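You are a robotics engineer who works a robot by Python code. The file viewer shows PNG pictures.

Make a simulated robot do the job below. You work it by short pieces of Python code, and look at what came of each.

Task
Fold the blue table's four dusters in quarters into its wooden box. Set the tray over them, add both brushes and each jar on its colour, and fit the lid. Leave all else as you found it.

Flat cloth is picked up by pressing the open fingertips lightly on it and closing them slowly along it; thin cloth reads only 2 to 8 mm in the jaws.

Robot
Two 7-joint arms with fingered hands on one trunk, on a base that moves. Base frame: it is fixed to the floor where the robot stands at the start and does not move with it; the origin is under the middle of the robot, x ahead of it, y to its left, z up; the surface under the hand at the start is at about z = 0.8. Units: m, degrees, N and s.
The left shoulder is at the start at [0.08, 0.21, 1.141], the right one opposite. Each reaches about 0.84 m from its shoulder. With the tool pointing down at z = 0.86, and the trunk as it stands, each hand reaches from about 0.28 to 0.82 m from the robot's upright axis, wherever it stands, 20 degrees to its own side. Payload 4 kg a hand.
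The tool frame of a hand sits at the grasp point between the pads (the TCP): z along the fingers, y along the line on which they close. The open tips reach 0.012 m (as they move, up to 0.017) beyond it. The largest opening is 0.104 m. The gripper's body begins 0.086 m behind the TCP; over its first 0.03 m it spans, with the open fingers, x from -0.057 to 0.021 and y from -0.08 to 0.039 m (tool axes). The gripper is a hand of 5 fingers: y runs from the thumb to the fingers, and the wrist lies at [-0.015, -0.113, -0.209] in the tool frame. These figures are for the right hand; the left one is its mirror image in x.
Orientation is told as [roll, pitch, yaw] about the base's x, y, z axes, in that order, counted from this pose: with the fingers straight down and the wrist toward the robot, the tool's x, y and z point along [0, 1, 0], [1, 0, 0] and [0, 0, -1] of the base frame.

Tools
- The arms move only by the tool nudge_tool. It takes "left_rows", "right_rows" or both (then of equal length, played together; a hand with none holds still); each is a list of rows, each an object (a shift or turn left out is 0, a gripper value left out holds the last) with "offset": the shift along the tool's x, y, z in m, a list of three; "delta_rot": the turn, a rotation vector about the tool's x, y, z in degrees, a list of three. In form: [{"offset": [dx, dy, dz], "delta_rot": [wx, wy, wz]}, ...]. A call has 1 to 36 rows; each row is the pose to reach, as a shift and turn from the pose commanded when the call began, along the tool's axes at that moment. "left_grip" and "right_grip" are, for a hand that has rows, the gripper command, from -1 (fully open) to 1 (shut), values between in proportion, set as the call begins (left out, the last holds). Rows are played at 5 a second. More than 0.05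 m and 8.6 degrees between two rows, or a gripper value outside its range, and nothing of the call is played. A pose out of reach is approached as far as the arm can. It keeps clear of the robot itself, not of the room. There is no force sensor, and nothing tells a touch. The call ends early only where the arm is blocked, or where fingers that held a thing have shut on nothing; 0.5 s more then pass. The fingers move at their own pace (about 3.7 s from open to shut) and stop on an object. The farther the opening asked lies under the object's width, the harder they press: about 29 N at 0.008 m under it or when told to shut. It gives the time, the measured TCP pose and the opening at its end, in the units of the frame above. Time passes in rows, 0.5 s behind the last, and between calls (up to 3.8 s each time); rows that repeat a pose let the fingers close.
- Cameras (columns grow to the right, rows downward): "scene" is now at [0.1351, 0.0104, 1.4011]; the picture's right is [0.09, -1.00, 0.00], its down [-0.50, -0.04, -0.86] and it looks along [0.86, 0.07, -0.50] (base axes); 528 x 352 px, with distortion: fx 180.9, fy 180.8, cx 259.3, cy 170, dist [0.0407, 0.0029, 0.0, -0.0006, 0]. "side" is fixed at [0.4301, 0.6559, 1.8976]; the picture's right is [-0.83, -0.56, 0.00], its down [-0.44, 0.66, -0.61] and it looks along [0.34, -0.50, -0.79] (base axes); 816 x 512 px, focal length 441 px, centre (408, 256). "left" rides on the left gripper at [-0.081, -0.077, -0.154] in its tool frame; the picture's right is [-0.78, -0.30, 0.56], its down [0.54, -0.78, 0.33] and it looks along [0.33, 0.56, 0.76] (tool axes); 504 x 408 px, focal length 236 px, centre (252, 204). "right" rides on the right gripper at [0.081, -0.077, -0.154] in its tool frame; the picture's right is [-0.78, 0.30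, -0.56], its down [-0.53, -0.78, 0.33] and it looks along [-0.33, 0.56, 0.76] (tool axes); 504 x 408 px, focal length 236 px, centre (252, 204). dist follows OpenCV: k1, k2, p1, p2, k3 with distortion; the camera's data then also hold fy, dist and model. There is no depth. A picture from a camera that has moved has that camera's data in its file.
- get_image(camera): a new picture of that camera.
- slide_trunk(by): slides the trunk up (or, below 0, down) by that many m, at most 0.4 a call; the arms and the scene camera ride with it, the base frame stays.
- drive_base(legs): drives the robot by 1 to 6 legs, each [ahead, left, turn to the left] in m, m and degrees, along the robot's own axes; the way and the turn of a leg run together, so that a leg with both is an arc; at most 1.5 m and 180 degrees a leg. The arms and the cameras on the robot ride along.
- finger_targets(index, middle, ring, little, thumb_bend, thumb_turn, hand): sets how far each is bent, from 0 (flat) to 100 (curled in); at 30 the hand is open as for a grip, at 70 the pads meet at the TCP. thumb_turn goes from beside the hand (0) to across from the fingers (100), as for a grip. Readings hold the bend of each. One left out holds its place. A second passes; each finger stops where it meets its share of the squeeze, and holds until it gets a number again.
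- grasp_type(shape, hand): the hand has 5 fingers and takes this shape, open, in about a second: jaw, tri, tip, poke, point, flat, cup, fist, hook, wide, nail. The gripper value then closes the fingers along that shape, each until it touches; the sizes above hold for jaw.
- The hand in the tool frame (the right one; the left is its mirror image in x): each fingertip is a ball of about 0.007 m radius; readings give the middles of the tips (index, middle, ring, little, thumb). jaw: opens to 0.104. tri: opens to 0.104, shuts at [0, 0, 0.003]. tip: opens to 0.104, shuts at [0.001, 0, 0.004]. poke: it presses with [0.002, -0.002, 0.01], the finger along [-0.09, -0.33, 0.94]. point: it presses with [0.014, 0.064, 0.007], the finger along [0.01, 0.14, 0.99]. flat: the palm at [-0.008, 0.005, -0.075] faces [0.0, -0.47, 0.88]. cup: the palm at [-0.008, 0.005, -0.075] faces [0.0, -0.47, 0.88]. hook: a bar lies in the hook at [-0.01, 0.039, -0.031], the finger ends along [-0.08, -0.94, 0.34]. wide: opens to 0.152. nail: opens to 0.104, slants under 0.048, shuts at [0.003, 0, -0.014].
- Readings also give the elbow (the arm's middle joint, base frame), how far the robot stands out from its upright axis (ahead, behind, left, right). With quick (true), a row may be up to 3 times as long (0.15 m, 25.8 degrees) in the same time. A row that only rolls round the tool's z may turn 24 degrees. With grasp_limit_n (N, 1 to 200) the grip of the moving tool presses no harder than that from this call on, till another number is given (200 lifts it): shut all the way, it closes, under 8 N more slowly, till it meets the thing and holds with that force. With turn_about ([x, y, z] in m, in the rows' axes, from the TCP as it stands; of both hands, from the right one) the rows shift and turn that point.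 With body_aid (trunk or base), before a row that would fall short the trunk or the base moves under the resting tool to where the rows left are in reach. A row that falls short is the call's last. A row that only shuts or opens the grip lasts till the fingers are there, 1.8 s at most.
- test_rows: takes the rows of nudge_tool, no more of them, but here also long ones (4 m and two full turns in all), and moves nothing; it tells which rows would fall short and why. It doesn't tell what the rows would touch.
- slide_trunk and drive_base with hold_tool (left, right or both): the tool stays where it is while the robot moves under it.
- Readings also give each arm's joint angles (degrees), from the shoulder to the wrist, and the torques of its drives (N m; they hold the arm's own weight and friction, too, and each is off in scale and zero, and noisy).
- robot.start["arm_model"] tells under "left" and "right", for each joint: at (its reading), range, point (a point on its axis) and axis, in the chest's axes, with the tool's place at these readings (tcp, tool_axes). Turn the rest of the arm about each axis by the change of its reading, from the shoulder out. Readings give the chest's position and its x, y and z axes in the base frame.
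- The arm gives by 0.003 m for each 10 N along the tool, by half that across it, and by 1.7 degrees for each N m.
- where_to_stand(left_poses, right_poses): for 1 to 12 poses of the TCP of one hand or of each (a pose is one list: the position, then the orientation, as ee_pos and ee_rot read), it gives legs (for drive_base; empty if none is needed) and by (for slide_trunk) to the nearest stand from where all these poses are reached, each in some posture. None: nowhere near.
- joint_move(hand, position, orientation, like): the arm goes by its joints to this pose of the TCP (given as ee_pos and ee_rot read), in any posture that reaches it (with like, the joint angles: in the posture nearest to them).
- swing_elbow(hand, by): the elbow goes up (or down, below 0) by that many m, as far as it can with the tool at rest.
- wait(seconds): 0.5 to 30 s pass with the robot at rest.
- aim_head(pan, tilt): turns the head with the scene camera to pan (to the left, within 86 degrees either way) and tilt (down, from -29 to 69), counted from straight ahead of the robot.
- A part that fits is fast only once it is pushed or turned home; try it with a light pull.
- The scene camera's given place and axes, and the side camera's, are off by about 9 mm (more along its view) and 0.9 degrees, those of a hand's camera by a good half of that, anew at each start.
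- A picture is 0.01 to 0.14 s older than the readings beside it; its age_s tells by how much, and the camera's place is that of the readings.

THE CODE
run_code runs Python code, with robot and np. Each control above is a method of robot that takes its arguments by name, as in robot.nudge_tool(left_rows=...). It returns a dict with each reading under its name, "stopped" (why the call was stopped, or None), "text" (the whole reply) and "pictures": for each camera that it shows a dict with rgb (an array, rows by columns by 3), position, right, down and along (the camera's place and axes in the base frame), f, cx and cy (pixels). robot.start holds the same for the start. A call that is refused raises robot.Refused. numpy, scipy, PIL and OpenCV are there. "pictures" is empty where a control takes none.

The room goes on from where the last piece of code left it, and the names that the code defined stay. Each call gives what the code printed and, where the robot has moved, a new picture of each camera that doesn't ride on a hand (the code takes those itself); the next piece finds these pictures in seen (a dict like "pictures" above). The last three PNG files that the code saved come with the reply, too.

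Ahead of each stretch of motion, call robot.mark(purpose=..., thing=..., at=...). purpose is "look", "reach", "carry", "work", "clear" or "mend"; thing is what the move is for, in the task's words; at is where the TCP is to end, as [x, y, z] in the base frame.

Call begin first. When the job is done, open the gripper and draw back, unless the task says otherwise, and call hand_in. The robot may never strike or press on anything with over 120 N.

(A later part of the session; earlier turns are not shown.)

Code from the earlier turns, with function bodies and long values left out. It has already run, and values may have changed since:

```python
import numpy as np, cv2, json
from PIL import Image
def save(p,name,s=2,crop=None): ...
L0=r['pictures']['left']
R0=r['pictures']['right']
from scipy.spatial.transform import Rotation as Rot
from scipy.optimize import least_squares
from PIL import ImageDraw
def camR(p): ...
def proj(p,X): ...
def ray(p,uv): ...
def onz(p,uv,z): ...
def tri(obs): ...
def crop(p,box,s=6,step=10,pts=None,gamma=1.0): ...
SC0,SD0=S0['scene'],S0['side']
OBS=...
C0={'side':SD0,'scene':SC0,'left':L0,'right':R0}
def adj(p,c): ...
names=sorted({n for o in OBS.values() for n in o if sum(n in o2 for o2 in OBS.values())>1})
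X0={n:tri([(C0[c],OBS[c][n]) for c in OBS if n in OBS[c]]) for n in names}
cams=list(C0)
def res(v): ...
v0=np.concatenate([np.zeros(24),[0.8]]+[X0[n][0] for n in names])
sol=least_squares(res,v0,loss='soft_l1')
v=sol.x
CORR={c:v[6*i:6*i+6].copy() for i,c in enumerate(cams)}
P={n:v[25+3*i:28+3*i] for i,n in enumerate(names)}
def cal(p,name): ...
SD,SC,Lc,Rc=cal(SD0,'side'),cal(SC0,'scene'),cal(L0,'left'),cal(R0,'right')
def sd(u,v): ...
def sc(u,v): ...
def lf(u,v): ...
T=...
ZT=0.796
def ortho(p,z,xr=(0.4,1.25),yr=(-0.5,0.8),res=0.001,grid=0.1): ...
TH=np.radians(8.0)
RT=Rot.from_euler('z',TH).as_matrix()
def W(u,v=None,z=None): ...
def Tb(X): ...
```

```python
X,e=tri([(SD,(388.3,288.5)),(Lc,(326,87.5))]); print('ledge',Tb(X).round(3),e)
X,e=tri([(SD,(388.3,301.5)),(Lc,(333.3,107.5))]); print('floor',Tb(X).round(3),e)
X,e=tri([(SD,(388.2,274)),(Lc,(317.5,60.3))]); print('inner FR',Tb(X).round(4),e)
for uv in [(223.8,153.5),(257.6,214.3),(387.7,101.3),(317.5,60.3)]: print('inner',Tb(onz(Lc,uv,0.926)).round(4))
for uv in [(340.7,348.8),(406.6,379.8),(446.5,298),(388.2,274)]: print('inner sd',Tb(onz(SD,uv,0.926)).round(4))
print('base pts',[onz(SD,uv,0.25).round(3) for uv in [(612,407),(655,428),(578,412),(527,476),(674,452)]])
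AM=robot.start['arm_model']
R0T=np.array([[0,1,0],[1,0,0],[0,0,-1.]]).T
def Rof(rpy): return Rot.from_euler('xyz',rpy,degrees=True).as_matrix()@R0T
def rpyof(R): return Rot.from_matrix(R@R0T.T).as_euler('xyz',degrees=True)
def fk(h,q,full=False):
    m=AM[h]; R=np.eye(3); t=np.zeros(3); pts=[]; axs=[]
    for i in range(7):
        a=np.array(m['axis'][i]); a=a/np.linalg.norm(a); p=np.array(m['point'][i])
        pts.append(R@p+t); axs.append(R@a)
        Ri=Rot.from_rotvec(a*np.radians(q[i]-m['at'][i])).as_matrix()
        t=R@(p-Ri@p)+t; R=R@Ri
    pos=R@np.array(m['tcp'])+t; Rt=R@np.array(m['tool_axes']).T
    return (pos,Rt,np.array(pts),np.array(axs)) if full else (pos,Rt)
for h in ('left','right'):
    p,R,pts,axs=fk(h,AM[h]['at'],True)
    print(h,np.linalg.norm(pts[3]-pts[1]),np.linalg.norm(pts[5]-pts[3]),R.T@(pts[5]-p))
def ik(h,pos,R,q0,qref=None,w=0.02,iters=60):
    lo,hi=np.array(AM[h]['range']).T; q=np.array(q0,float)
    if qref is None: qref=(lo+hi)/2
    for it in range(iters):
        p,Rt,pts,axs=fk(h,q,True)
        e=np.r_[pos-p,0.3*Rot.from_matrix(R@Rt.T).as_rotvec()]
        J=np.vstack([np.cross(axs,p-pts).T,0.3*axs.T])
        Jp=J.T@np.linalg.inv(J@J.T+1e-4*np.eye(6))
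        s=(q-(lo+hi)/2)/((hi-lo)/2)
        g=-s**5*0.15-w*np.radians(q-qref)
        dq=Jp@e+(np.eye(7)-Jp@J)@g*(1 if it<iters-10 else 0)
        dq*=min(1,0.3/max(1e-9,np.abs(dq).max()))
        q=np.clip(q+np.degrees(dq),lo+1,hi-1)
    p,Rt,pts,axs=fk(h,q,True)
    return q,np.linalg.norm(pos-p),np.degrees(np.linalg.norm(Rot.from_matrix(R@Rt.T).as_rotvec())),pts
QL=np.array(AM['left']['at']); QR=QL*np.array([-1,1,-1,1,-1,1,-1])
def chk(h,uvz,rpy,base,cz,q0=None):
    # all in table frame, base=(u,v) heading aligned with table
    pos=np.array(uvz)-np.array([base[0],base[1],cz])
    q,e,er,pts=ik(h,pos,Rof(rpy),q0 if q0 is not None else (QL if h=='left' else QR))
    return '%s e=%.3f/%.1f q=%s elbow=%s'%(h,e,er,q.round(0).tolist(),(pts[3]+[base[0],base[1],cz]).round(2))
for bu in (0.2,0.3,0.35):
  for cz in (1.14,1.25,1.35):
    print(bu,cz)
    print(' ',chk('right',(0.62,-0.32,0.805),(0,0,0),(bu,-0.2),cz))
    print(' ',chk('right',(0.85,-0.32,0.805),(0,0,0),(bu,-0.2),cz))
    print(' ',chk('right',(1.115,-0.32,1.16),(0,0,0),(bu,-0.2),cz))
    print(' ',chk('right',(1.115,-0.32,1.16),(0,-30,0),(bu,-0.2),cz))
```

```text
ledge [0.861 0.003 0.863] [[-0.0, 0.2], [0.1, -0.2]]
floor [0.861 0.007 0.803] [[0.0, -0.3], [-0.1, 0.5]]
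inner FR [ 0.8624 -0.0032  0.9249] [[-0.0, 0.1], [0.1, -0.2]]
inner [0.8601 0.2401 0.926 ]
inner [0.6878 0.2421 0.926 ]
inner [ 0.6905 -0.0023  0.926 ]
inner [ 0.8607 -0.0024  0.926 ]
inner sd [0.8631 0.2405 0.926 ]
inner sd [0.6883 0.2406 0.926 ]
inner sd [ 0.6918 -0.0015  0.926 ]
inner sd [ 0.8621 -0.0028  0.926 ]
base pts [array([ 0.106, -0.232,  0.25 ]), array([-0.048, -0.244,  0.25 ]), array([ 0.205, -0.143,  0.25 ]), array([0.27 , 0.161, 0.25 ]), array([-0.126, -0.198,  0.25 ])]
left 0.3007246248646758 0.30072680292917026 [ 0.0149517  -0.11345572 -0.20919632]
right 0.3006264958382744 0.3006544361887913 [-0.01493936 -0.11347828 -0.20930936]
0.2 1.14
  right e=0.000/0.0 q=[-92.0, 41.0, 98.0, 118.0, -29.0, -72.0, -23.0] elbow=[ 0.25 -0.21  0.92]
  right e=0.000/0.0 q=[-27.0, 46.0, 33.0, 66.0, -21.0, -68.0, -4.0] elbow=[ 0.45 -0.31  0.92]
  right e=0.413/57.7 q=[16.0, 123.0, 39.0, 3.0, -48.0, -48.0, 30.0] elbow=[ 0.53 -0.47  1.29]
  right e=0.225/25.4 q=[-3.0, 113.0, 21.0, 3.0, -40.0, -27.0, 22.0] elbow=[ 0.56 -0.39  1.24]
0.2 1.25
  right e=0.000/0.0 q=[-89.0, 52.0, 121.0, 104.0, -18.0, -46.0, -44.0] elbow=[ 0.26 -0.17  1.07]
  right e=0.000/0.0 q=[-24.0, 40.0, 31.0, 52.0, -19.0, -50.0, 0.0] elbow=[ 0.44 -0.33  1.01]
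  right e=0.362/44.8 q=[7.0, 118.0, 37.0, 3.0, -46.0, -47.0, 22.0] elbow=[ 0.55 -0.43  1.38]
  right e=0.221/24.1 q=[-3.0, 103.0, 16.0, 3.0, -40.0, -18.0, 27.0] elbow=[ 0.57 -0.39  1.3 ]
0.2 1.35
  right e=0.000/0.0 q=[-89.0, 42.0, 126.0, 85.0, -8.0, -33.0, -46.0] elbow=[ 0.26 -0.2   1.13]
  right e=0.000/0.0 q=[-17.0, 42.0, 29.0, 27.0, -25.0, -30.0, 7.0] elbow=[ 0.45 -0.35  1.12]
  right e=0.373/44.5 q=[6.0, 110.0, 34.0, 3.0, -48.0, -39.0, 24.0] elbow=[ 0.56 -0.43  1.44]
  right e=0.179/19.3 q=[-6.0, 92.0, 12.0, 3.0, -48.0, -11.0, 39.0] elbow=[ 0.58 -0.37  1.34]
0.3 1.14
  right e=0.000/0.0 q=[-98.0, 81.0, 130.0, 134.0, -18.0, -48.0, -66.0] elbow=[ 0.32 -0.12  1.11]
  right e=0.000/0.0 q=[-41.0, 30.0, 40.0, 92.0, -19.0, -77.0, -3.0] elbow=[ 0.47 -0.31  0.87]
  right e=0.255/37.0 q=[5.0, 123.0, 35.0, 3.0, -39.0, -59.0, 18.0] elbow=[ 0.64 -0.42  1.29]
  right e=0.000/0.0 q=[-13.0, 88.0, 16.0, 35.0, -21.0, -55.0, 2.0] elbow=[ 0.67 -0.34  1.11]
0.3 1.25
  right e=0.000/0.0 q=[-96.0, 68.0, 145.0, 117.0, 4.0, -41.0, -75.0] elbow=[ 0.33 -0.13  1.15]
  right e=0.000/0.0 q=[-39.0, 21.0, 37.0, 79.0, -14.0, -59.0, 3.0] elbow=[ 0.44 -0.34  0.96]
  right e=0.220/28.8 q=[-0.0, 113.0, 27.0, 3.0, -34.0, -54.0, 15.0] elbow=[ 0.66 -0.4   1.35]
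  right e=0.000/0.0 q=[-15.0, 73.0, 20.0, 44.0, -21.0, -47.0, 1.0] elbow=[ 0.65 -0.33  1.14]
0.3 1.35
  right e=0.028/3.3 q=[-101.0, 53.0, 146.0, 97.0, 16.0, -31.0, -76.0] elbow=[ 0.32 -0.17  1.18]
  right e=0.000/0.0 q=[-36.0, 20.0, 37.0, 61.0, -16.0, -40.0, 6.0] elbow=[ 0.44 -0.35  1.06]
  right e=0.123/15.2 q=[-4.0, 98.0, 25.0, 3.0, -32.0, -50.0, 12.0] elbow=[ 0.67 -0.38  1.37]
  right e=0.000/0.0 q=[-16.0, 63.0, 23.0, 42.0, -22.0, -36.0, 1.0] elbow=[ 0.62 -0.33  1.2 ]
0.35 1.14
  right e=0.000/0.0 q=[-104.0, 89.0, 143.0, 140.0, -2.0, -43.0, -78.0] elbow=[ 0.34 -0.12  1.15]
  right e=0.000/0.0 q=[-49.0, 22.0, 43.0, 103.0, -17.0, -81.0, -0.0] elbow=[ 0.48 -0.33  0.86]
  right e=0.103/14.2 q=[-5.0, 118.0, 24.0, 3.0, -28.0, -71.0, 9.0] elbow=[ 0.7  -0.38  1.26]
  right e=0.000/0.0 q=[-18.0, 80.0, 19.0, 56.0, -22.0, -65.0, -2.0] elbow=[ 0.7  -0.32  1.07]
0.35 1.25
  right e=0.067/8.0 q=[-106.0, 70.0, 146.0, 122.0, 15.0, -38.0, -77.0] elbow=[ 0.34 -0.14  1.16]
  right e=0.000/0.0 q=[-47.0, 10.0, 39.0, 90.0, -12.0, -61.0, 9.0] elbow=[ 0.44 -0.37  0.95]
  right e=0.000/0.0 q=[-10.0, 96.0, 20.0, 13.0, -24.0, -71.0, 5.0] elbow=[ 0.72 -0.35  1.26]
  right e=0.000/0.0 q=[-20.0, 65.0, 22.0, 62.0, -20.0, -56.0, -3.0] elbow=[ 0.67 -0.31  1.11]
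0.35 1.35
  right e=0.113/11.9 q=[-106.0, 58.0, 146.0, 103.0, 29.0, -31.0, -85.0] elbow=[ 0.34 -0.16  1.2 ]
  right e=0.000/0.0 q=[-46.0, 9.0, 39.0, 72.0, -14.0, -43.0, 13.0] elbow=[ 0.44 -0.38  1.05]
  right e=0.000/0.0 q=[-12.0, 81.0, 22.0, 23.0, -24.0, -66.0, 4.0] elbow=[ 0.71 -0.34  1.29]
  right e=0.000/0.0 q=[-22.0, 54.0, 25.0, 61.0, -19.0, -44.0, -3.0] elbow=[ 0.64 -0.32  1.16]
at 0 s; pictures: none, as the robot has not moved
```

```python
from scipy.interpolate import PchipInterpolator, CubicSpline
from scipy.spatial.transform import Slerp, RotationSpline
crop(SC0,(60,220,440,352),4,20,gamma=0.55).save('a.png')
crop(R0,(120,240,340,370),5,20,gamma=0.55).save('b.png')
ST=robot.start; CMD={}
def meas(h,r=None):
    r=r or ST
    return np.array(r[h+'_ee_pos'],float),Rof(r[h+'_ee_rot'])
def sync(hs=('left','right')):
    for h in hs: CMD[h]=meas(h)
sync()
def RTt(rpy): return RT@Rof(rpy)            # table-frame rpy -> base rotation
def pose(uvz,rpy): return (W(uvz),RTt(rpy))
def tpose(p): return Tb(p[0]),rpyof(RT.T@p[1])
def show(r=None,hs=('left','right'),tips=False):
    r=r or ST
    print('t',r['t'],'stopped',r['stopped'],'base',np.round(Tb([*r['robot x, y, heading'][:2],0])[:2],3),r['robot x, y, heading'][2],'chest z',r['chest position'][2])
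    for h in hs:
        a,b=tpose(meas(h,r)); c,_=tpose(CMD[h])
        print(' ',h,a.round(4),b.round(1),'dev mm',((a-c)*1000).round(1),'w',r[h+'_gripper_width'],'q',r[h+'_joint angles'],'elb',Tb(r[h+'_elbow']).round(2))
        if tips: print('    bend',r[h+'_bend'],'tips',r[h+'_fingertips'],'tq',r[h+'_joint torques'])
def spline(h,wps,n=None,v=0.2,wd=35,start=None,ease=True):
    """smooth path through waypoints [(uvz,rpy)...] in the table frame; returns base-frame poses, one per row"""
    p0=start or CMD[h]
    ps=[p0]+[pose(*w) for w in wps]
    X=np.array([p[0] for p in ps]); Rs=Rot.from_matrix([p[1] for p in ps])
    dl=np.linalg.norm(np.diff(X,axis=0),axis=1); da=np.degrees((Rs[:-1].inv()*Rs[1:]).magnitude())
    s=np.r_[0,np.cumsum(np.maximum(np.maximum(dl/v,da/wd),1e-3))]
    fx=PchipInterpolator(s,Tb(X)); rv=(Rs[0].inv()*Rs).as_rotvec(); fr=PchipInterpolator(s,rv)
    auto=n is None
    if auto: n=max(2,int(np.ceil(s[-1]*5*1.25)))
    while True:
        t=np.arange(1,n+1)/n
        if ease: t=0.55*t+0.45*(3*t**2-2*t**3)
        out=[(W(fx(k*s[-1])),(Rs[0]*Rot.from_rotvec(fr(k*s[-1]))).as_matrix()) for k in t]
        al=[p0]+out
        ok=all(np.linalg.norm(b[0]-a[0])<0.049 and np.degrees(Rot.from_matrix(a[1].T@b[1]).magnitude())<8.4 for a,b in zip(al,al[1:]))
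        if ok or not auto: return out
        n+=1
def rows(h,ps):
    p0,R0=CMD[h]
    return [{'offset':(R0.T@(p-p0)).round(5).tolist(),'delta_rot':np.degrees(Rot.from_matrix(R0.T@R).as_rotvec()).round(3).tolist()} for p,R in ps]
def both(wl,wr,**k):
    n=k.pop('n',None) or max(len(spline('left',wl,**k)),len(spline('right',wr,**k)))
    return dict(left=spline('left',wl,n=n,**k),right=spline('right',wr,n=n,**k))
def test(left=None,right=None):
    a={}
    if left: a['left_rows']=rows('left',left)
    if right: a['right_rows']=rows('right',right)
    r=robot.test_rows(**a); print(r['text']); return r
PICS=[]
def go(left=None,right=None,lg=None,rg=None,**k):
    global ST
    a=dict(k)
    if left: a['left_rows']=rows('left',left)
    if right: a['right_rows']=rows('right',right)
    if lg is not None: a['left_grip']=float(lg)
    if rg is not None: a['right_grip']=float(rg)
    r=robot.nudge_tool(**a); ST=r
    if left: CMD['left']=left[-1]
    if right: CMD['right']=right[-1]
    if r['stopped']: print('STOPPED',r['text']); sync([h for h,x in(('left',left),('right',right)) if x])
    return r
def gw(w): return 1-2*w/0.104
def pic(c):
    p=robot.get_image(camera=c)['pictures'][c]; return cal(p,c)
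def mark(purpose,thing,uvz): robot.mark(purpose=purpose,thing=thing,at=[round(float(x),3) for x in W(uvz)])
def drive_to(u,v,hd=8.0,**k):
    global ST
    x,y,h=ST['robot x, y, heading']; t=W([u,v,0]); d=t[:2]-[x,y]
    a=np.radians(h); dh=np.radians(hd-h)
    m=a+dh/2; c=np.array([np.cos(m)*d[0]+np.sin(m)*d[1],-np.sin(m)*d[0]+np.cos(m)*d[1]])
    if abs(dh)>1e-4: c*=(dh/2)/np.sin(dh/2)
    ST=robot.drive_base(legs=[[float(c[0]),float(c[1]),float(hd-h)]],**k); sync(); return ST
for b in [(0.22,-0.12),(0.25,-0.12)]:
  for cz in (1.25,1.30):
    print(b,cz)
    for h,p,r in [('left',(0.724,-0.10,0.81),(0,0,-5)),('right',(0.737,-0.315,0.81),(0,0,15)),('left',(0.65,-0.12,0.82),(0,-25,-5)),('right',(0.65,-0.335,0.82),(0,-25,15)),('left',(0.8,-0.12,0.97),(0,0,-5)),
                  ('right',(0.71,-0.23,0.81),(0,0,90)),('right',(0.77,0.05,1.09),(0,0,90)),('right',(0.77,0.18,0.83),(0,0,90))]:
        print('  ',p,chk(h,p,r,b,cz))
```

```text
(0.22, -0.12) 1.25
   (0.724, -0.1, 0.81) left e=0.000/0.0 q=[4.0, 19.0, -41.0, 83.0, -8.0, -66.0, 36.0] elbow=[0.38 0.11 0.96]
   (0.737, -0.315, 0.81) right e=0.000/0.0 q=[-26.0, 14.0, 38.0, 87.0, 9.0, -66.0, -30.0] elbow=[ 0.34 -0.29  0.96]
   (0.65, -0.12, 0.82) left e=0.000/0.0 q=[47.0, 24.0, -120.0, 95.0, -41.0, -66.0, 86.0] elbow=[0.37 0.2  0.98]
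   (0.65, -0.335, 0.82) right e=0.000/0.0 q=[-71.0, 40.0, 137.0, 103.0, 37.0, -73.0, -100.0] elbow=[ 0.35 -0.13  1.03]
   (0.8, -0.12, 0.97) left e=0.000/0.0 q=[0.0, 48.0, -42.0, 79.0, 10.0, -85.0, 37.0] elbow=[0.51 0.1  1.04]
   (0.71, -0.23, 0.81) right e=0.000/0.0 q=[-9.0, 30.0, 18.0, 64.0, 28.0, -97.0, -93.0] elbow=[ 0.43 -0.3   0.98]
   (0.77, 0.05, 1.09) right e=0.000/0.0 q=[-36.0, 79.0, 25.0, 36.0, 8.0, -95.0, -61.0] elbow=[ 0.53 -0.15  1.17]
   (0.77, 0.18, 0.83) right e=0.271/32.1 q=[-29.0, 83.0, 40.0, 3.0, -8.0, -39.0, -66.0] elbow=[ 0.55 -0.18  1.2 ]
(0.22, -0.12) 1.3
   (0.724, -0.1, 0.81) left e=0.000/0.0 q=[2.0, 17.0, -39.0, 75.0, -11.0, -57.0, 38.0] elbow=[0.37 0.1  1.01]
   (0.737, -0.315, 0.81) right e=0.000/0.0 q=[-25.0, 12.0, 36.0, 79.0, 11.0, -56.0, -32.0] elbow=[ 0.34 -0.3   1.  ]
   (0.65, -0.12, 0.82) left e=0.000/0.0 q=[46.0, 23.0, -121.0, 85.0, -46.0, -61.0, 94.0] elbow=[0.37 0.19 1.03]
   (0.65, -0.335, 0.82) right e=0.000/0.0 q=[-70.0, 37.0, 139.0, 93.0, 42.0, -69.0, -108.0] elbow=[ 0.35 -0.14  1.07]
   (0.8, -0.12, 0.97) left e=0.000/0.0 q=[-1.0, 42.0, -39.0, 76.0, 5.0, -78.0, 35.0] elbow=[0.49 0.1  1.07]
   (0.71, -0.23, 0.81) right e=0.000/0.0 q=[-9.0, 30.0, 19.0, 56.0, 27.0, -89.0, -99.0] elbow=[ 0.43 -0.3   1.03]
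   (0.77, 0.05, 1.09) right e=0.000/0.0 q=[-36.0, 73.0, 24.0, 37.0, 10.0, -91.0, -63.0] elbow=[ 0.52 -0.16  1.2 ]
   (0.77, 0.18, 0.83) right e=0.335/38.8 q=[-26.0, 81.0, 41.0, 3.0, -10.0, -32.0, -69.0] elbow=[ 0.56 -0.19  1.24]
(0.25, -0.12) 1.25
   (0.724, -0.1, 0.81) left e=0.000/0.0 q=[7.0, 14.0, -44.0, 88.0, -11.0, -68.0, 36.0] elbow=[0.38 0.11 0.96]
   (0.737, -0.315, 0.81) right e=0.000/0.0 q=[-33.0, 8.0, 42.0, 93.0, 11.0, -66.0, -27.0] elbow=[ 0.34 -0.3   0.95]
   (0.65, -0.12, 0.82) left e=0.000/0.0 q=[45.0, 28.0, -127.0, 98.0, -40.0, -74.0, 92.0] elbow=[0.43 0.21 0.99]
   (0.65, -0.335, 0.82) right e=0.000/0.0 q=[-70.0, 44.0, 144.0, 106.0, 38.0, -79.0, -106.0] elbow=[ 0.39 -0.12  1.04]
   (0.8, -0.12, 0.97) left e=0.000/0.0 q=[3.0, 45.0, -46.0, 86.0, 10.0, -89.0, 39.0] elbow=[0.53 0.11 1.03]
   (0.71, -0.23, 0.81) right e=0.000/0.0 q=[-10.0, 24.0, 17.0, 72.0, 30.0, -99.0, -92.0] elbow=[ 0.43 -0.31  0.97]
   (0.77, 0.05, 1.09) right e=0.000/0.0 q=[-40.0, 73.0, 24.0, 48.0, 9.0, -100.0, -58.0] elbow=[ 0.54 -0.14  1.15]
   (0.77, 0.18, 0.83) right e=0.232/27.6 q=[-33.0, 81.0, 38.0, 3.0, -5.0, -39.0, -66.0] elbow=[ 0.57 -0.16  1.19]
(0.25, -0.12) 1.3
   (0.724, -0.1, 0.81) left e=0.000/0.0 q=[5.0, 12.0, -42.0, 80.0, -14.0, -58.0, 38.0] elbow=[0.37 0.11 1.  ]
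   (0.737, -0.315, 0.81) right e=0.000/0.0 q=[-32.0, 6.0, 41.0, 85.0, 13.0, -56.0, -29.0] elbow=[ 0.34 -0.31  1.  ]
   (0.65, -0.12, 0.82) left e=0.000/0.0 q=[43.0, 26.0, -128.0, 88.0, -44.0, -69.0, 100.0] elbow=[0.42 0.2  1.04]
   (0.65, -0.335, 0.82) right e=0.000/0.0 q=[-69.0, 40.0, 146.0, 96.0, 42.0, -75.0, -113.0] elbow=[ 0.39 -0.13  1.08]
   (0.8, -0.12, 0.97) left e=0.000/0.0 q=[0.0, 38.0, -42.0, 83.0, 3.0, -82.0, 37.0] elbow=[0.5  0.1  1.06]
   (0.71, -0.23, 0.81) right e=0.000/0.0 q=[-10.0, 23.0, 19.0, 64.0, 29.0, -91.0, -97.0] elbow=[ 0.43 -0.31  1.02]
   (0.77, 0.05, 1.09) right e=0.000/0.0 q=[-39.0, 67.0, 23.0, 48.0, 12.0, -96.0, -60.0] elbow=[ 0.53 -0.15  1.17]
   (0.77, 0.18, 0.83) right e=0.102/10.2 q=[-37.0, 70.0, 41.0, 3.0, -5.0, -45.0, -71.0] elbow=[ 0.54 -0.15  1.18]
at 0 s; pictures: a.png, b.png
```

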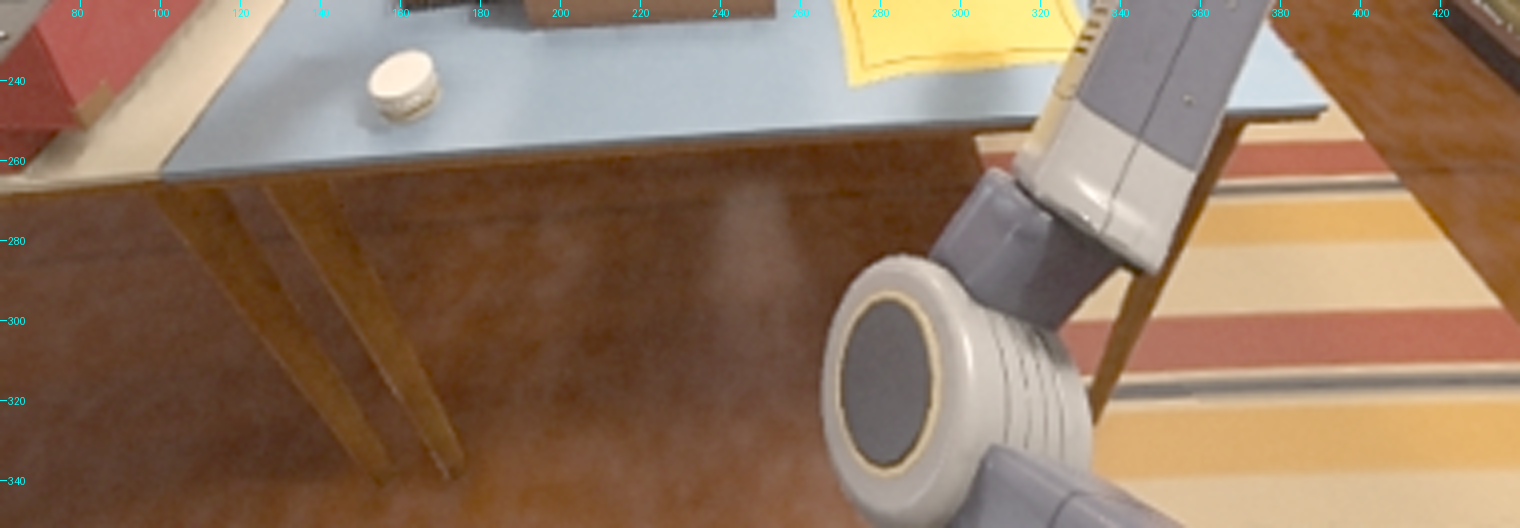

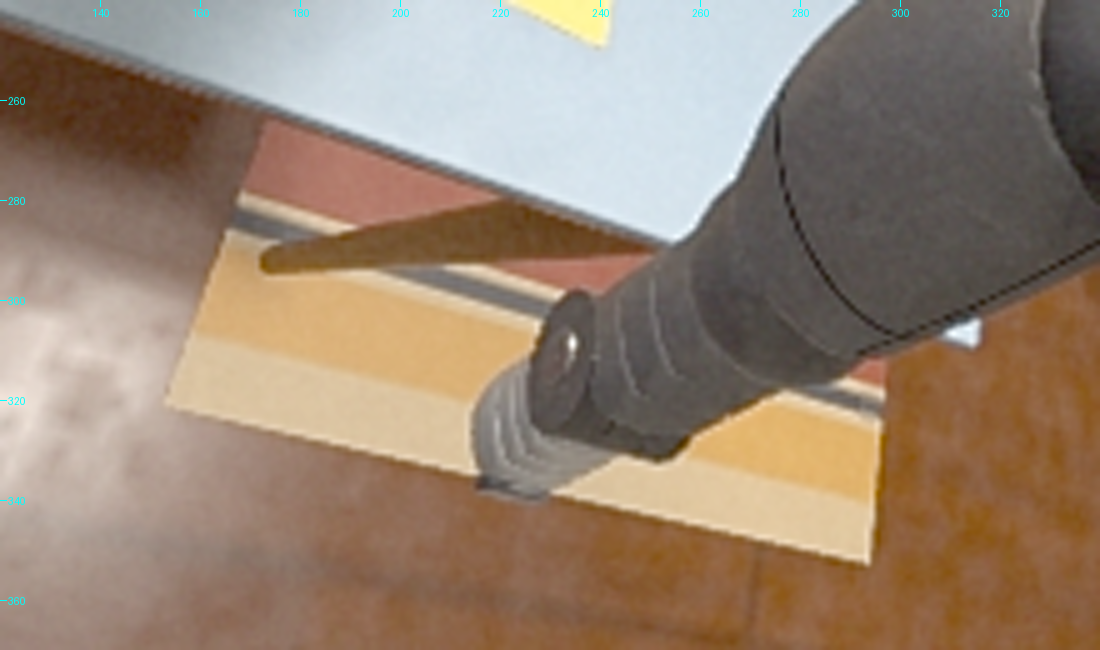

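```python
print(Tb(onz(Rc,(173,292),0)).round(3),Tb(onz(SC,(173,338),0)).round(3))
mark('reach','yellow duster',(0.79,-0.33,1.09))
ST=robot.slide_trunk(by=0.11); sync()
drive_to(0.23,-0.09)
ST=robot.aim_head(pan=0,tilt=50); sync()
show(tips=True); print(ST['stands out'])
```

```text
[ 0.604 -0.469  0.   ] [0.599 0.475 0.   ]
t 5.6 stopped None base [ 0.226 -0.087] 8.2 chest z 1.2518
  left [0.7563 0.2027 1.1774] [-0.1  0.2  0.3] dev mm [0. 0. 0.] w 0.1036 q [55.1, 83.1, -52.6, 96.2, 64.6, -96.3, 28.9] elb [0.46 0.37 1.2 ]
    bend [30.0, 30.0, 30.0, 30.0, 30.0, 97.0] tips [[-0.006, 0.0577, 0.0021], [0.0113, 0.0592, 0.0044], [0.0278, 0.0598, -0.0002], [0.0423, 0.0568, -0.0183], [0.0009, -0.0595, 0.002]] tq [1.51, 13.08, 4.57, 1.56, -0.34, 0.87, 0.11]
  right [ 0.7965 -0.2587  1.0979] [-0.2  0.1  0.3] dev mm [0. 0. 0.] w 0.1036 q [-36.5, 63.7, 47.1, 95.3, -38.2, -98.6, -27.6] elb [ 0.51 -0.13  1.11]
    bend [30.0, 30.0, 30.0, 30.0, 30.0, 97.0] tips [[0.0063, 0.0578, 0.0029], [-0.0108, 0.0591, 0.0035], [-0.0277, 0.059, -0.0003], [-0.0431, 0.0569, -0.0189], [0.0007, -0.0589, 0.0012]] tq [0.2, 12.4, -4.41, 2.12, 0.28, 0.72, -0.07]
[0.64, 0.27, 0.54, 0.3]
at 6 s; pictures: scene, side
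```

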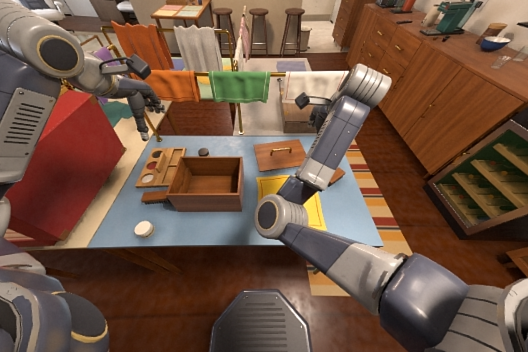

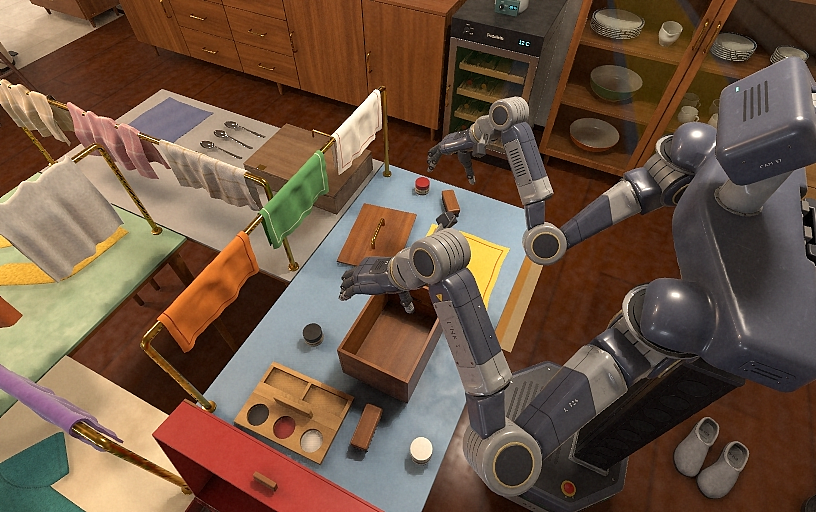

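```python
L1r=robot.get_image(camera='left')['pictures']['left']; R1r=robot.get_image(camera='right')['pictures']['right']
L1,R1=cal(L1r,'left'),cal(R1r,'right')
SC1r=seen['scene']; SC1=cal(SC1r,'scene')
allP=np.array(list(P.values()))
def front(p,X): return X[((X-p['position'])@p['along'])>0.05]
crop(L1,(0,0,504,408),3,20,pts=proj(L1,front(L1,allP)),gamma=0.85).save('a.png')
crop(R1,(0,0,504,408),3,20,pts=proj(R1,front(R1,allP)),gamma=0.85).save('b.png')
crop(SC1,(110,60,400,260),5,20,pts=proj(SC1,allP),gamma=0.85).save('c.png')
```

```text
at 6 s; pictures: a.png, b.png, c.png
```

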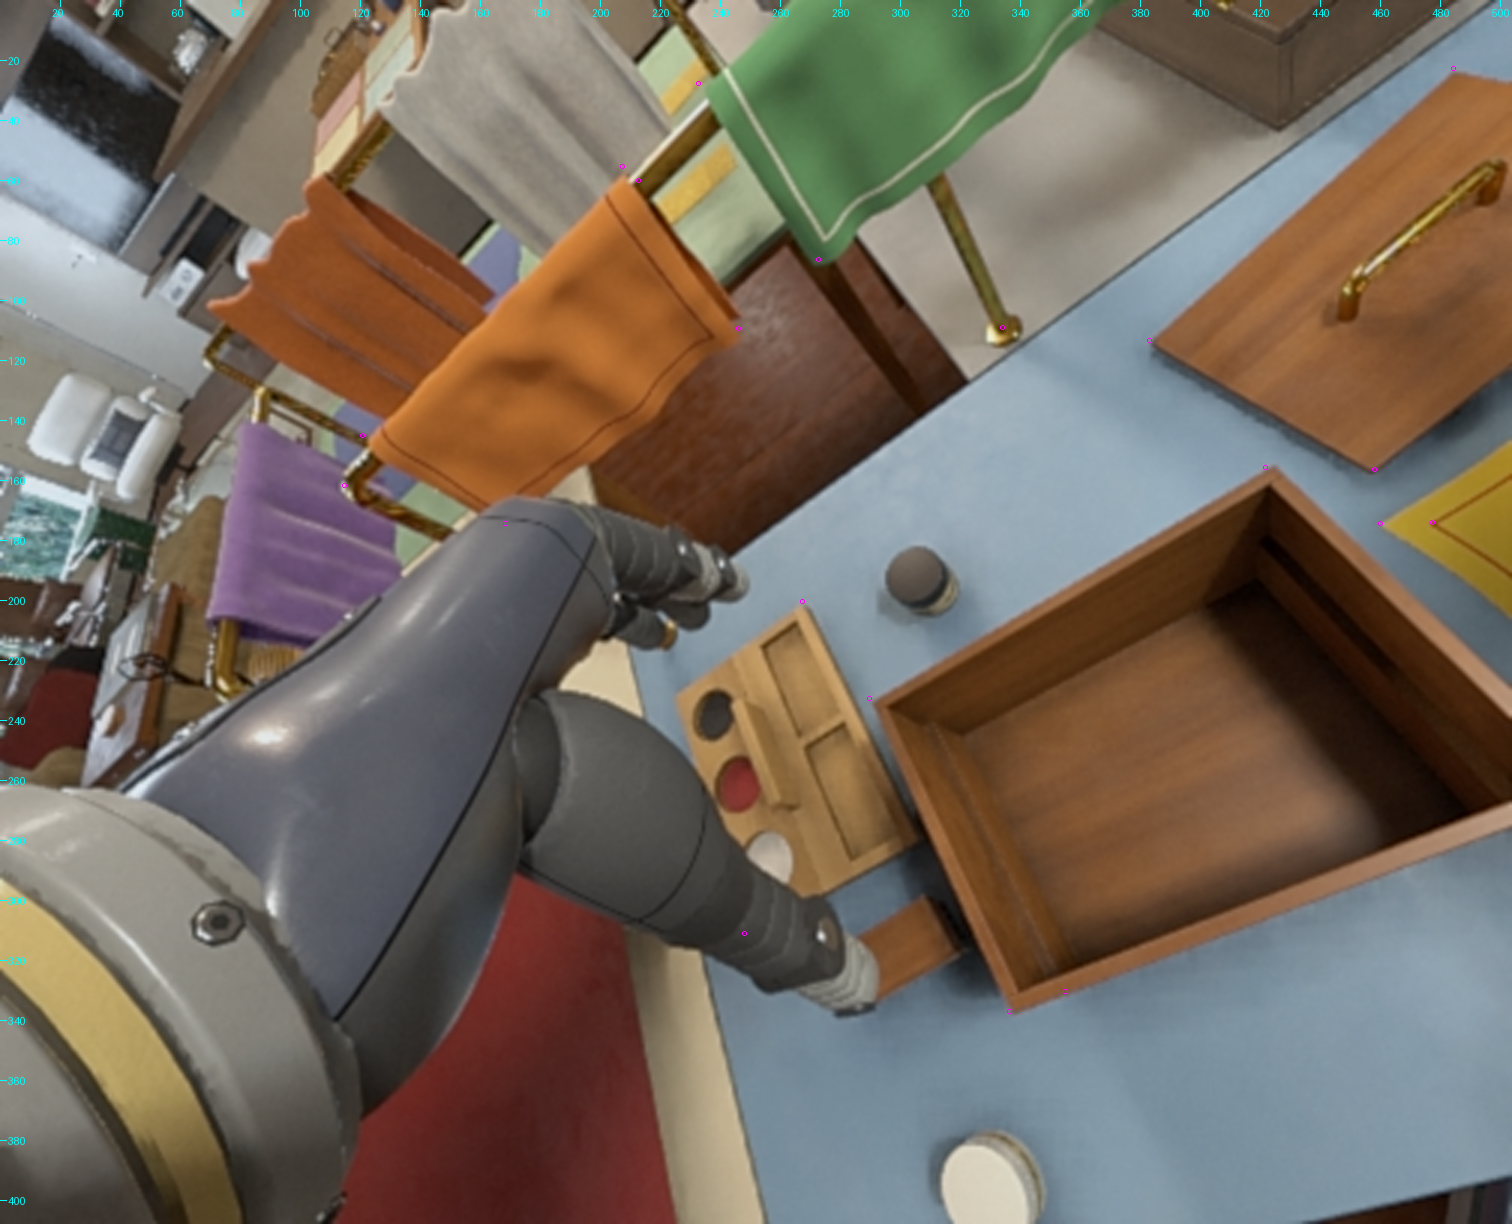

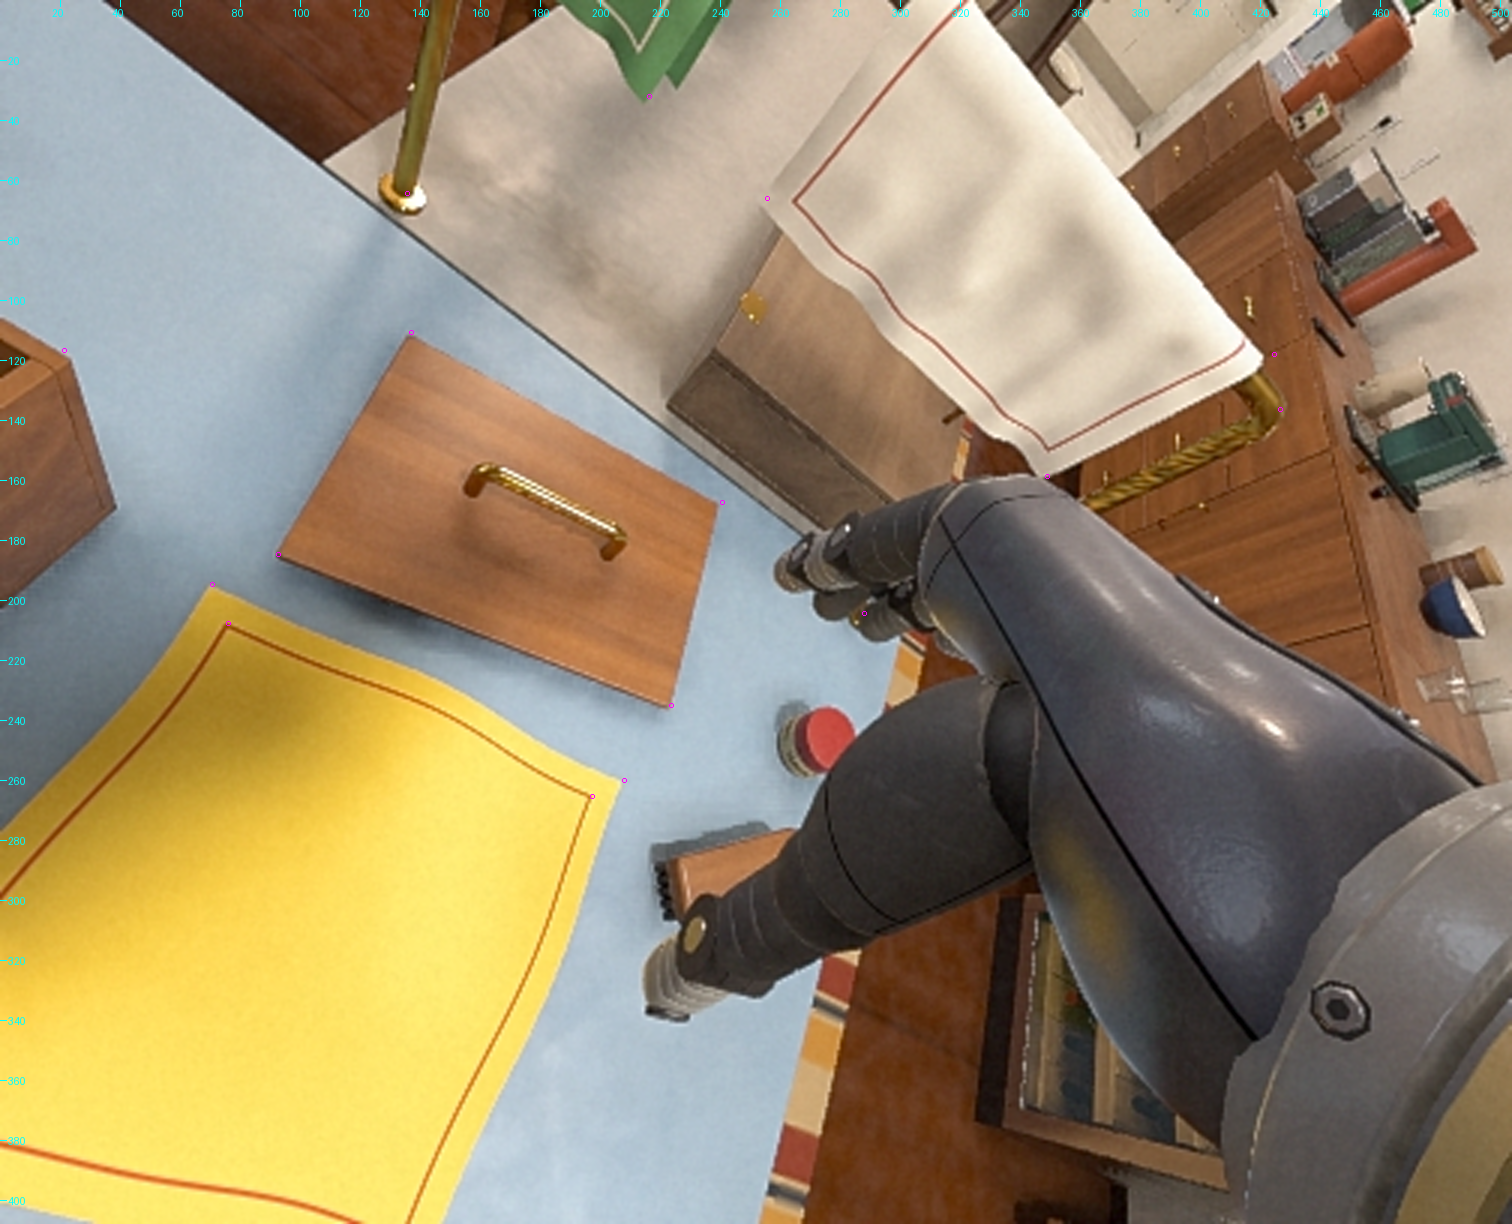

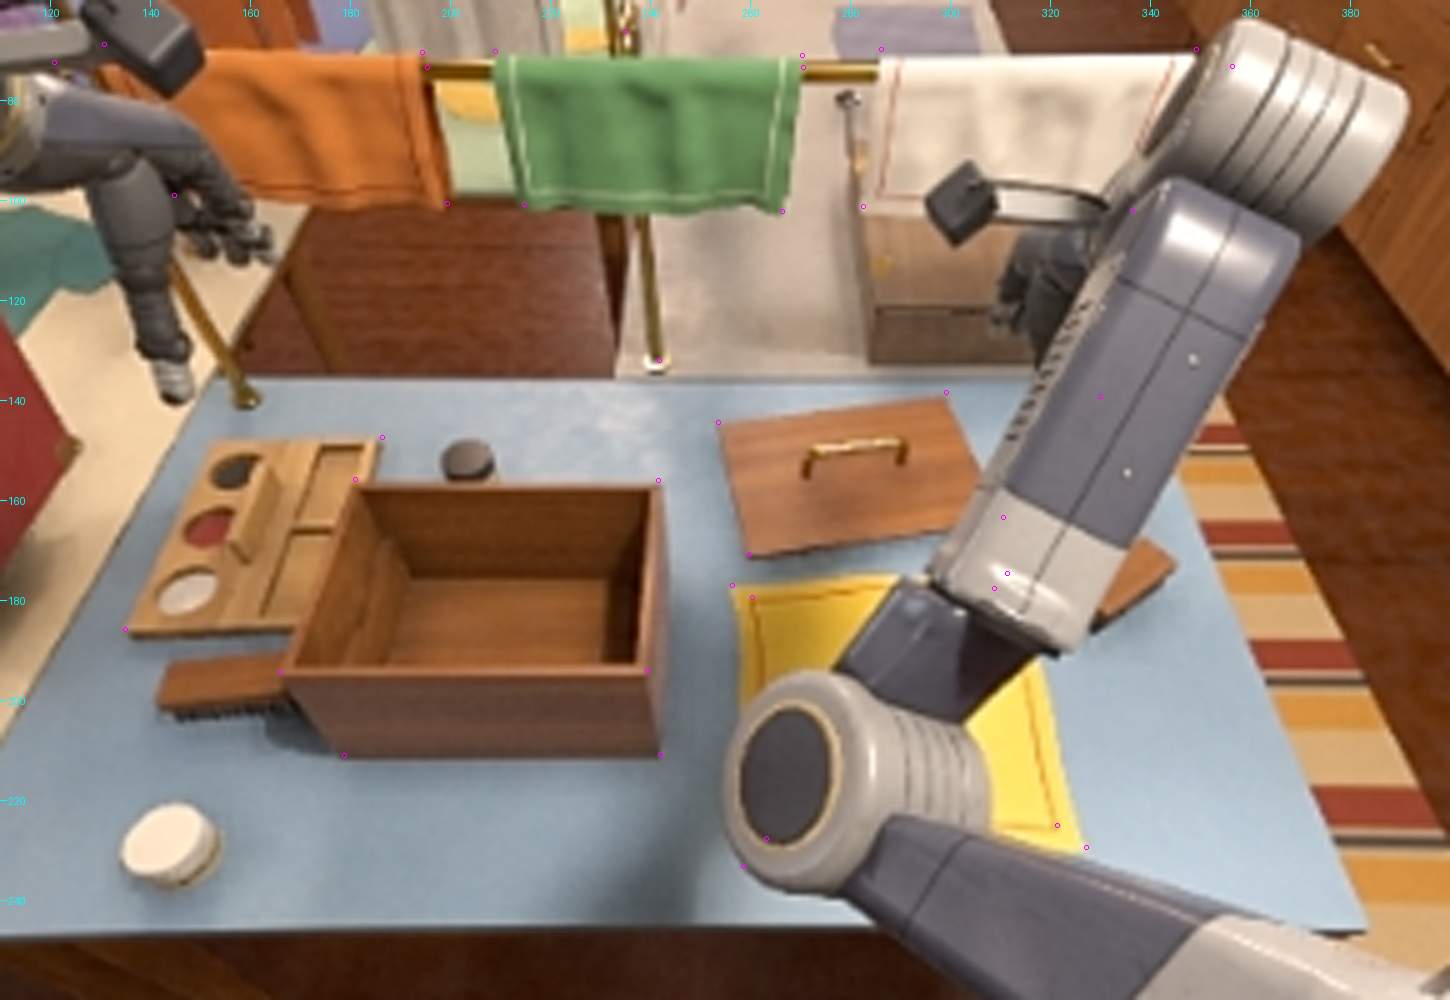

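```python
def sc_(d,s,o=(0,0)): return {k:(o[0]+a/s,o[1]+b/s) for k,(a,b) in d.items()}
OBS['side'].update({'tFL':(233.7,420.5),'tNR':(354.5,397.2),'giBL':sd(745,838),'oiBR':sd(621,976),'oiBL':sd(297,1349),'wiBL':sd(1060,467),'wiBR':sd(1244,257),'giBR':sd(974,571)})
OBS['left'].update({'giBL':lf(953,93),'oiBR':lf(815,268),'oiBL':lf(536,606)})
OBS['scene'].pop('bFL',None)
VIEWS=[('side',SD0,OBS['side']),('scene',SC0,OBS['scene']),('left',L0,OBS['left']),('right',R0,OBS['right']),
('left',L1r,sc_({'bFR':(1273,466),'bFL':(873,704),'bNL':(1015,1013),'lFL':(1151,346),'lNL':(1373,470),'lFR':(1455,72),'yFL':(1383,525),'yiFL':(1434,524),'gpost':(1003,330),'tFR':(803,604),'tFL':(676,697),'tNR':(917,840),'giBL':(826,240),'oiBR':(713,336)},3)),
('right',R1r,sc_({'bFR':(71,358),'b0FR':(116,508),'lFL':(411,335),'lNL':(277,554),'lNR':(668,706),'lFR':(718,505),'yFL':(211,586),'yiFL':(227,626),'yFR':(622,781),'yiFR':(590,797),'gpost':(402,193),'wiBL':(794,202),'wiBR':(1048,450),'giBR':(640,50)},3)),
('scene',SC1r,sc_({'bFR':(662,485),'bFL':(356,484),'bNL':(283,674),'bNR':(648,673),'b0NL':(345,758),'b0NR':(660,757),'lFL':(718,424),'lFR':(946,397),'lNL':(750,556),'tFR':(381,439),'tNL':(129,632),'tFL':(212,441),'gpost':(656,362),'yNR':(1085,850),'yiNR':(1056,828)},5,(110,60)))]
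def bundle(extra=None,verbose=True):
    global ZT,SD
    names=sorted({n for _,_,o in VIEWS for n in o if sum(n in o2 for _,_,o2 in VIEWS)>1})
    X0=[tri([(cal(p,c),o[n]) for c,p,o in VIEWS if n in o])[0] for n in names]
    nv=len(VIEWS); off=25+6*nv; ix={n:i for i,n in enumerate(names)}
    def res(v):
        r=[]; Q=v[off:].reshape(-1,3); Pn=lambda n:Q[ix[n]]
        for i,c in enumerate(cams):
            cc=v[6*i:6*i+6]; k=1 if c in('side','scene') else 0.55
            r+=list(cc[:3]/(k*np.array([.005,.005,.008])))+list(cc[3:]/(k*np.radians(.55)))
        for j,(c,p,o) in enumerate(VIEWS):
            i=cams.index(c); e=v[25+6*j:31+6*j]; q=adj(p,v[6*i:6*i+6]+e)
            r+=list(e[:3]/0.0005)+list(e[3:]/np.radians(0.06))
            ns=[n for n in o if n in ix]
            r+=list(((proj(q,Q[[ix[n] for n in ns]])-np.array([o[n] for n in ns]))/0.35).ravel())
        zt=v[24]
        for n in names:
            if n[0]=='y': r.append((Pn(n)[2]-zt-0.0015)/0.001)
            if n[:2]=='b0': r.append((Pn(n)[2]-zt)/0.001)
        for g in (['bFR','bNR','bNL','bFL'],['lFR','lNR','lNL','lFL'],['tFR','tNR','tNL','tFL']):
            m=np.mean([Pn(n)[2] for n in g]); r+=[(Pn(n)[2]-m)/0.0005 for n in g]
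        for n in ['NL','NR','FR']: r+=list((Pn('b'+n)[:2]-Pn('b0'+n)[:2])/0.0005)
        if extra: r+=extra(zt,Pn)
        return np.array(r)
    v0=np.concatenate([CORR[c] for c in cams]+[[ZT],np.zeros(6*nv)]+X0)
    sol=least_squares(res,v0,loss='soft_l1',x_scale=0.01,max_nfev=40); v=sol.x
    for i,c in enumerate(cams): CORR[c]=v[6*i:6*i+6].copy(); print(c,(CORR[c][:3]*1000).round(1),np.degrees(CORR[c][3:]).round(2))
    ZT=v[24]; print('cost',round(sol.cost,1),len(sol.fun),'zt',round(ZT,4))
    for n in names:
        P[n]=v[off+3*ix[n]:off+3*ix[n]+3]
        if verbose: print(n,Tb(P[n]).round(4))
    SD=cal(SD0,'side')
bundle()
def orthoT(p,z,ur=(0.5,1.2),vr=(-0.55,0.55),res=0.001,grid=0.05,gamma=1):
    us=np.arange(ur[1],ur[0],-res); vs=np.arange(vr[1],vr[0],-res)
    VV,UU=np.meshgrid(vs,us); X=W(np.stack([UU.ravel(),VV.ravel(),np.full(UU.size,z)],1))
    uv=proj(p,X).astype(np.float32)-0.5; uv[((X-p['position'])@p['along'])<0.01]=-10
    im=cv2.remap(np.ascontiguousarray(p['rgb']),uv[:,0].reshape(UU.shape),uv[:,1].reshape(UU.shape),cv2.INTER_CUBIC)
    if gamma!=1: im=(255*(im/255.)**gamma).astype(np.uint8)
    I=Image.fromarray(im); d=ImageDraw.Draw(I,'RGBA')
    if grid:
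        for x in np.arange(np.ceil(ur[0]/grid)*grid,ur[1],grid):
            r=(ur[1]-x)/res; d.line([(0,r),(I.width,r)],fill=(0,255,255,70)); d.text((2,r+1),'%.2f'%x,fill=(0,255,255,255))
        for y in np.arange(np.ceil(vr[0]/grid)*grid,vr[1],grid):
            c=(vr[1]-y)/res; d.line([(c,0),(c,I.height)],fill=(0,255,255,70)); d.text((c+2,2),'%.2f'%y,fill=(0,255,255,255))
    return I
def hcat(*Is):
    H=max(i.height for i in Is); o=Image.new('RGB',(sum(i.width for i in Is),H)); x=0
    for i in Is: o.paste(i,(x,0)); x+=i.width
    return o
orthoT(cal(R0,'right'),ZT+0.001,(0.54,0.92),(-0.42,0.0),0.0005).save('a.png')
```

```text
side [-1.7  5.  10. ] [ 0.15  0.35 -0.14]
scene [-7.   2.8 -5.4] [-0.69  0.21  0.3 ]
left [-0.2 -2.7 -7.8] [ 0.06 -0.15  0.07]
right [-0.7  0.9 -0.5] [-0.17 -0.32 -0.14]
cost 57.8 333 zt 0.7976
b0FR [ 0.8643 -0.0087  0.7972]
b0NL [0.6794 0.2459 0.7997]
b0NR [ 0.6792 -0.0094  0.7977]
bFL [0.8642 0.2456 0.9273]
bFR [ 0.8646 -0.0084  0.9271]
bNL [0.6792 0.2458 0.9273]
bNR [ 0.6794 -0.0096  0.9277]
giBL [1.095  0.1101 1.0526]
giBR [ 1.0974 -0.0999  1.0499]
gpost [1.1732 0.0233 0.8029]
lFL [ 1.062  -0.0493  0.8097]
lFR [ 1.1069 -0.2998  0.8098]
lNL [ 0.8806 -0.0821  0.8098]
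lNR [ 0.9255 -0.3305  0.81  ]
oiBL [1.0965 0.4143 1.0565]
oiBR [1.0975 0.2033 1.0524]
postR [ 1.1101 -0.4717  0.8017]
tFL [1.0316 0.469  0.8114]
tFR [1.0379 0.3043 0.8112]
tNL [0.7943 0.46   0.8113]
tNR [0.8022 0.2941 0.8114]
wiBL [ 1.1035 -0.1985  1.0453]
wiBR [ 1.0986 -0.4103  1.0474]
yFL [ 0.8508 -0.0666  0.7992]
yFR [ 0.8658 -0.3261  0.7989]
yNL [ 0.5875 -0.0772  0.7986]
yNR [ 0.6028 -0.3374  0.7992]
yiFL [ 0.8364 -0.0854  0.7991]
yiFR [ 0.8466 -0.3103  0.7991]
yiNL [ 0.6087 -0.0946  0.7986]
yiNR [ 0.6197 -0.3193  0.7989]
at 6 s; pictures: a.png
```

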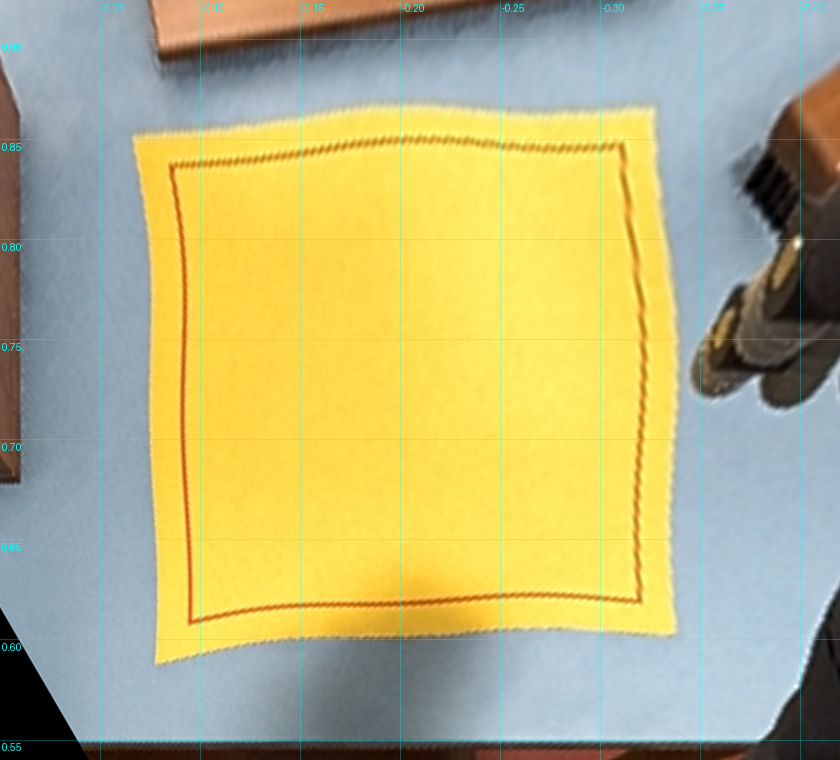

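```python
oL=(-3,0,-6.5); oR=(3,0,11.5)
pl=both([((0.735,-0.03,1.06),(-2,0,-4)),((0.725,-0.105,0.94),oL),((0.725,-0.105,0.832),oL)],
        [((0.755,-0.295,0.99),(2,0,7)),((0.734,-0.308,0.91),oR),((0.734,-0.308,0.832),oR)])
print(len(pl['left']))
for p in pl['left']: print(tpose(p)[0].round(3),end=' ')
r=test(**pl)
```

```text
16
[0.755 0.18  1.173] [0.752 0.154 1.166] [0.75  0.124 1.156] [0.747 0.093 1.143] [0.744 0.061 1.127] [0.741 0.03  1.108] [7.380e-01 1.000e-03 1.087e+00] [ 0.735 -0.026  1.064] [ 0.732 -0.053  1.037] [ 0.729 -0.079  1.005] [ 0.726 -0.098  0.971] [ 0.725 -0.105  0.938] [ 0.725 -0.105  0.908] [ 0.725 -0.105  0.879] [ 0.725 -0.105  0.853] [ 0.725 -0.105  0.832] every row is in reach
left fingertips at the last pose, as now bent (base frame): [[0.789, -0.009, 0.83], [0.79, 0.008, 0.828], [0.79, 0.025, 0.831], [0.787, 0.041, 0.85], [0.672, -0.006, 0.831]]
right fingertips at the last pose, as now bent (base frame): [[0.821, -0.178, 0.83], [0.828, -0.194, 0.828], [0.833, -0.21, 0.831], [0.837, -0.226, 0.849], [0.713, -0.223, 0.83]]
at 6 s; pictures: scene, side
```

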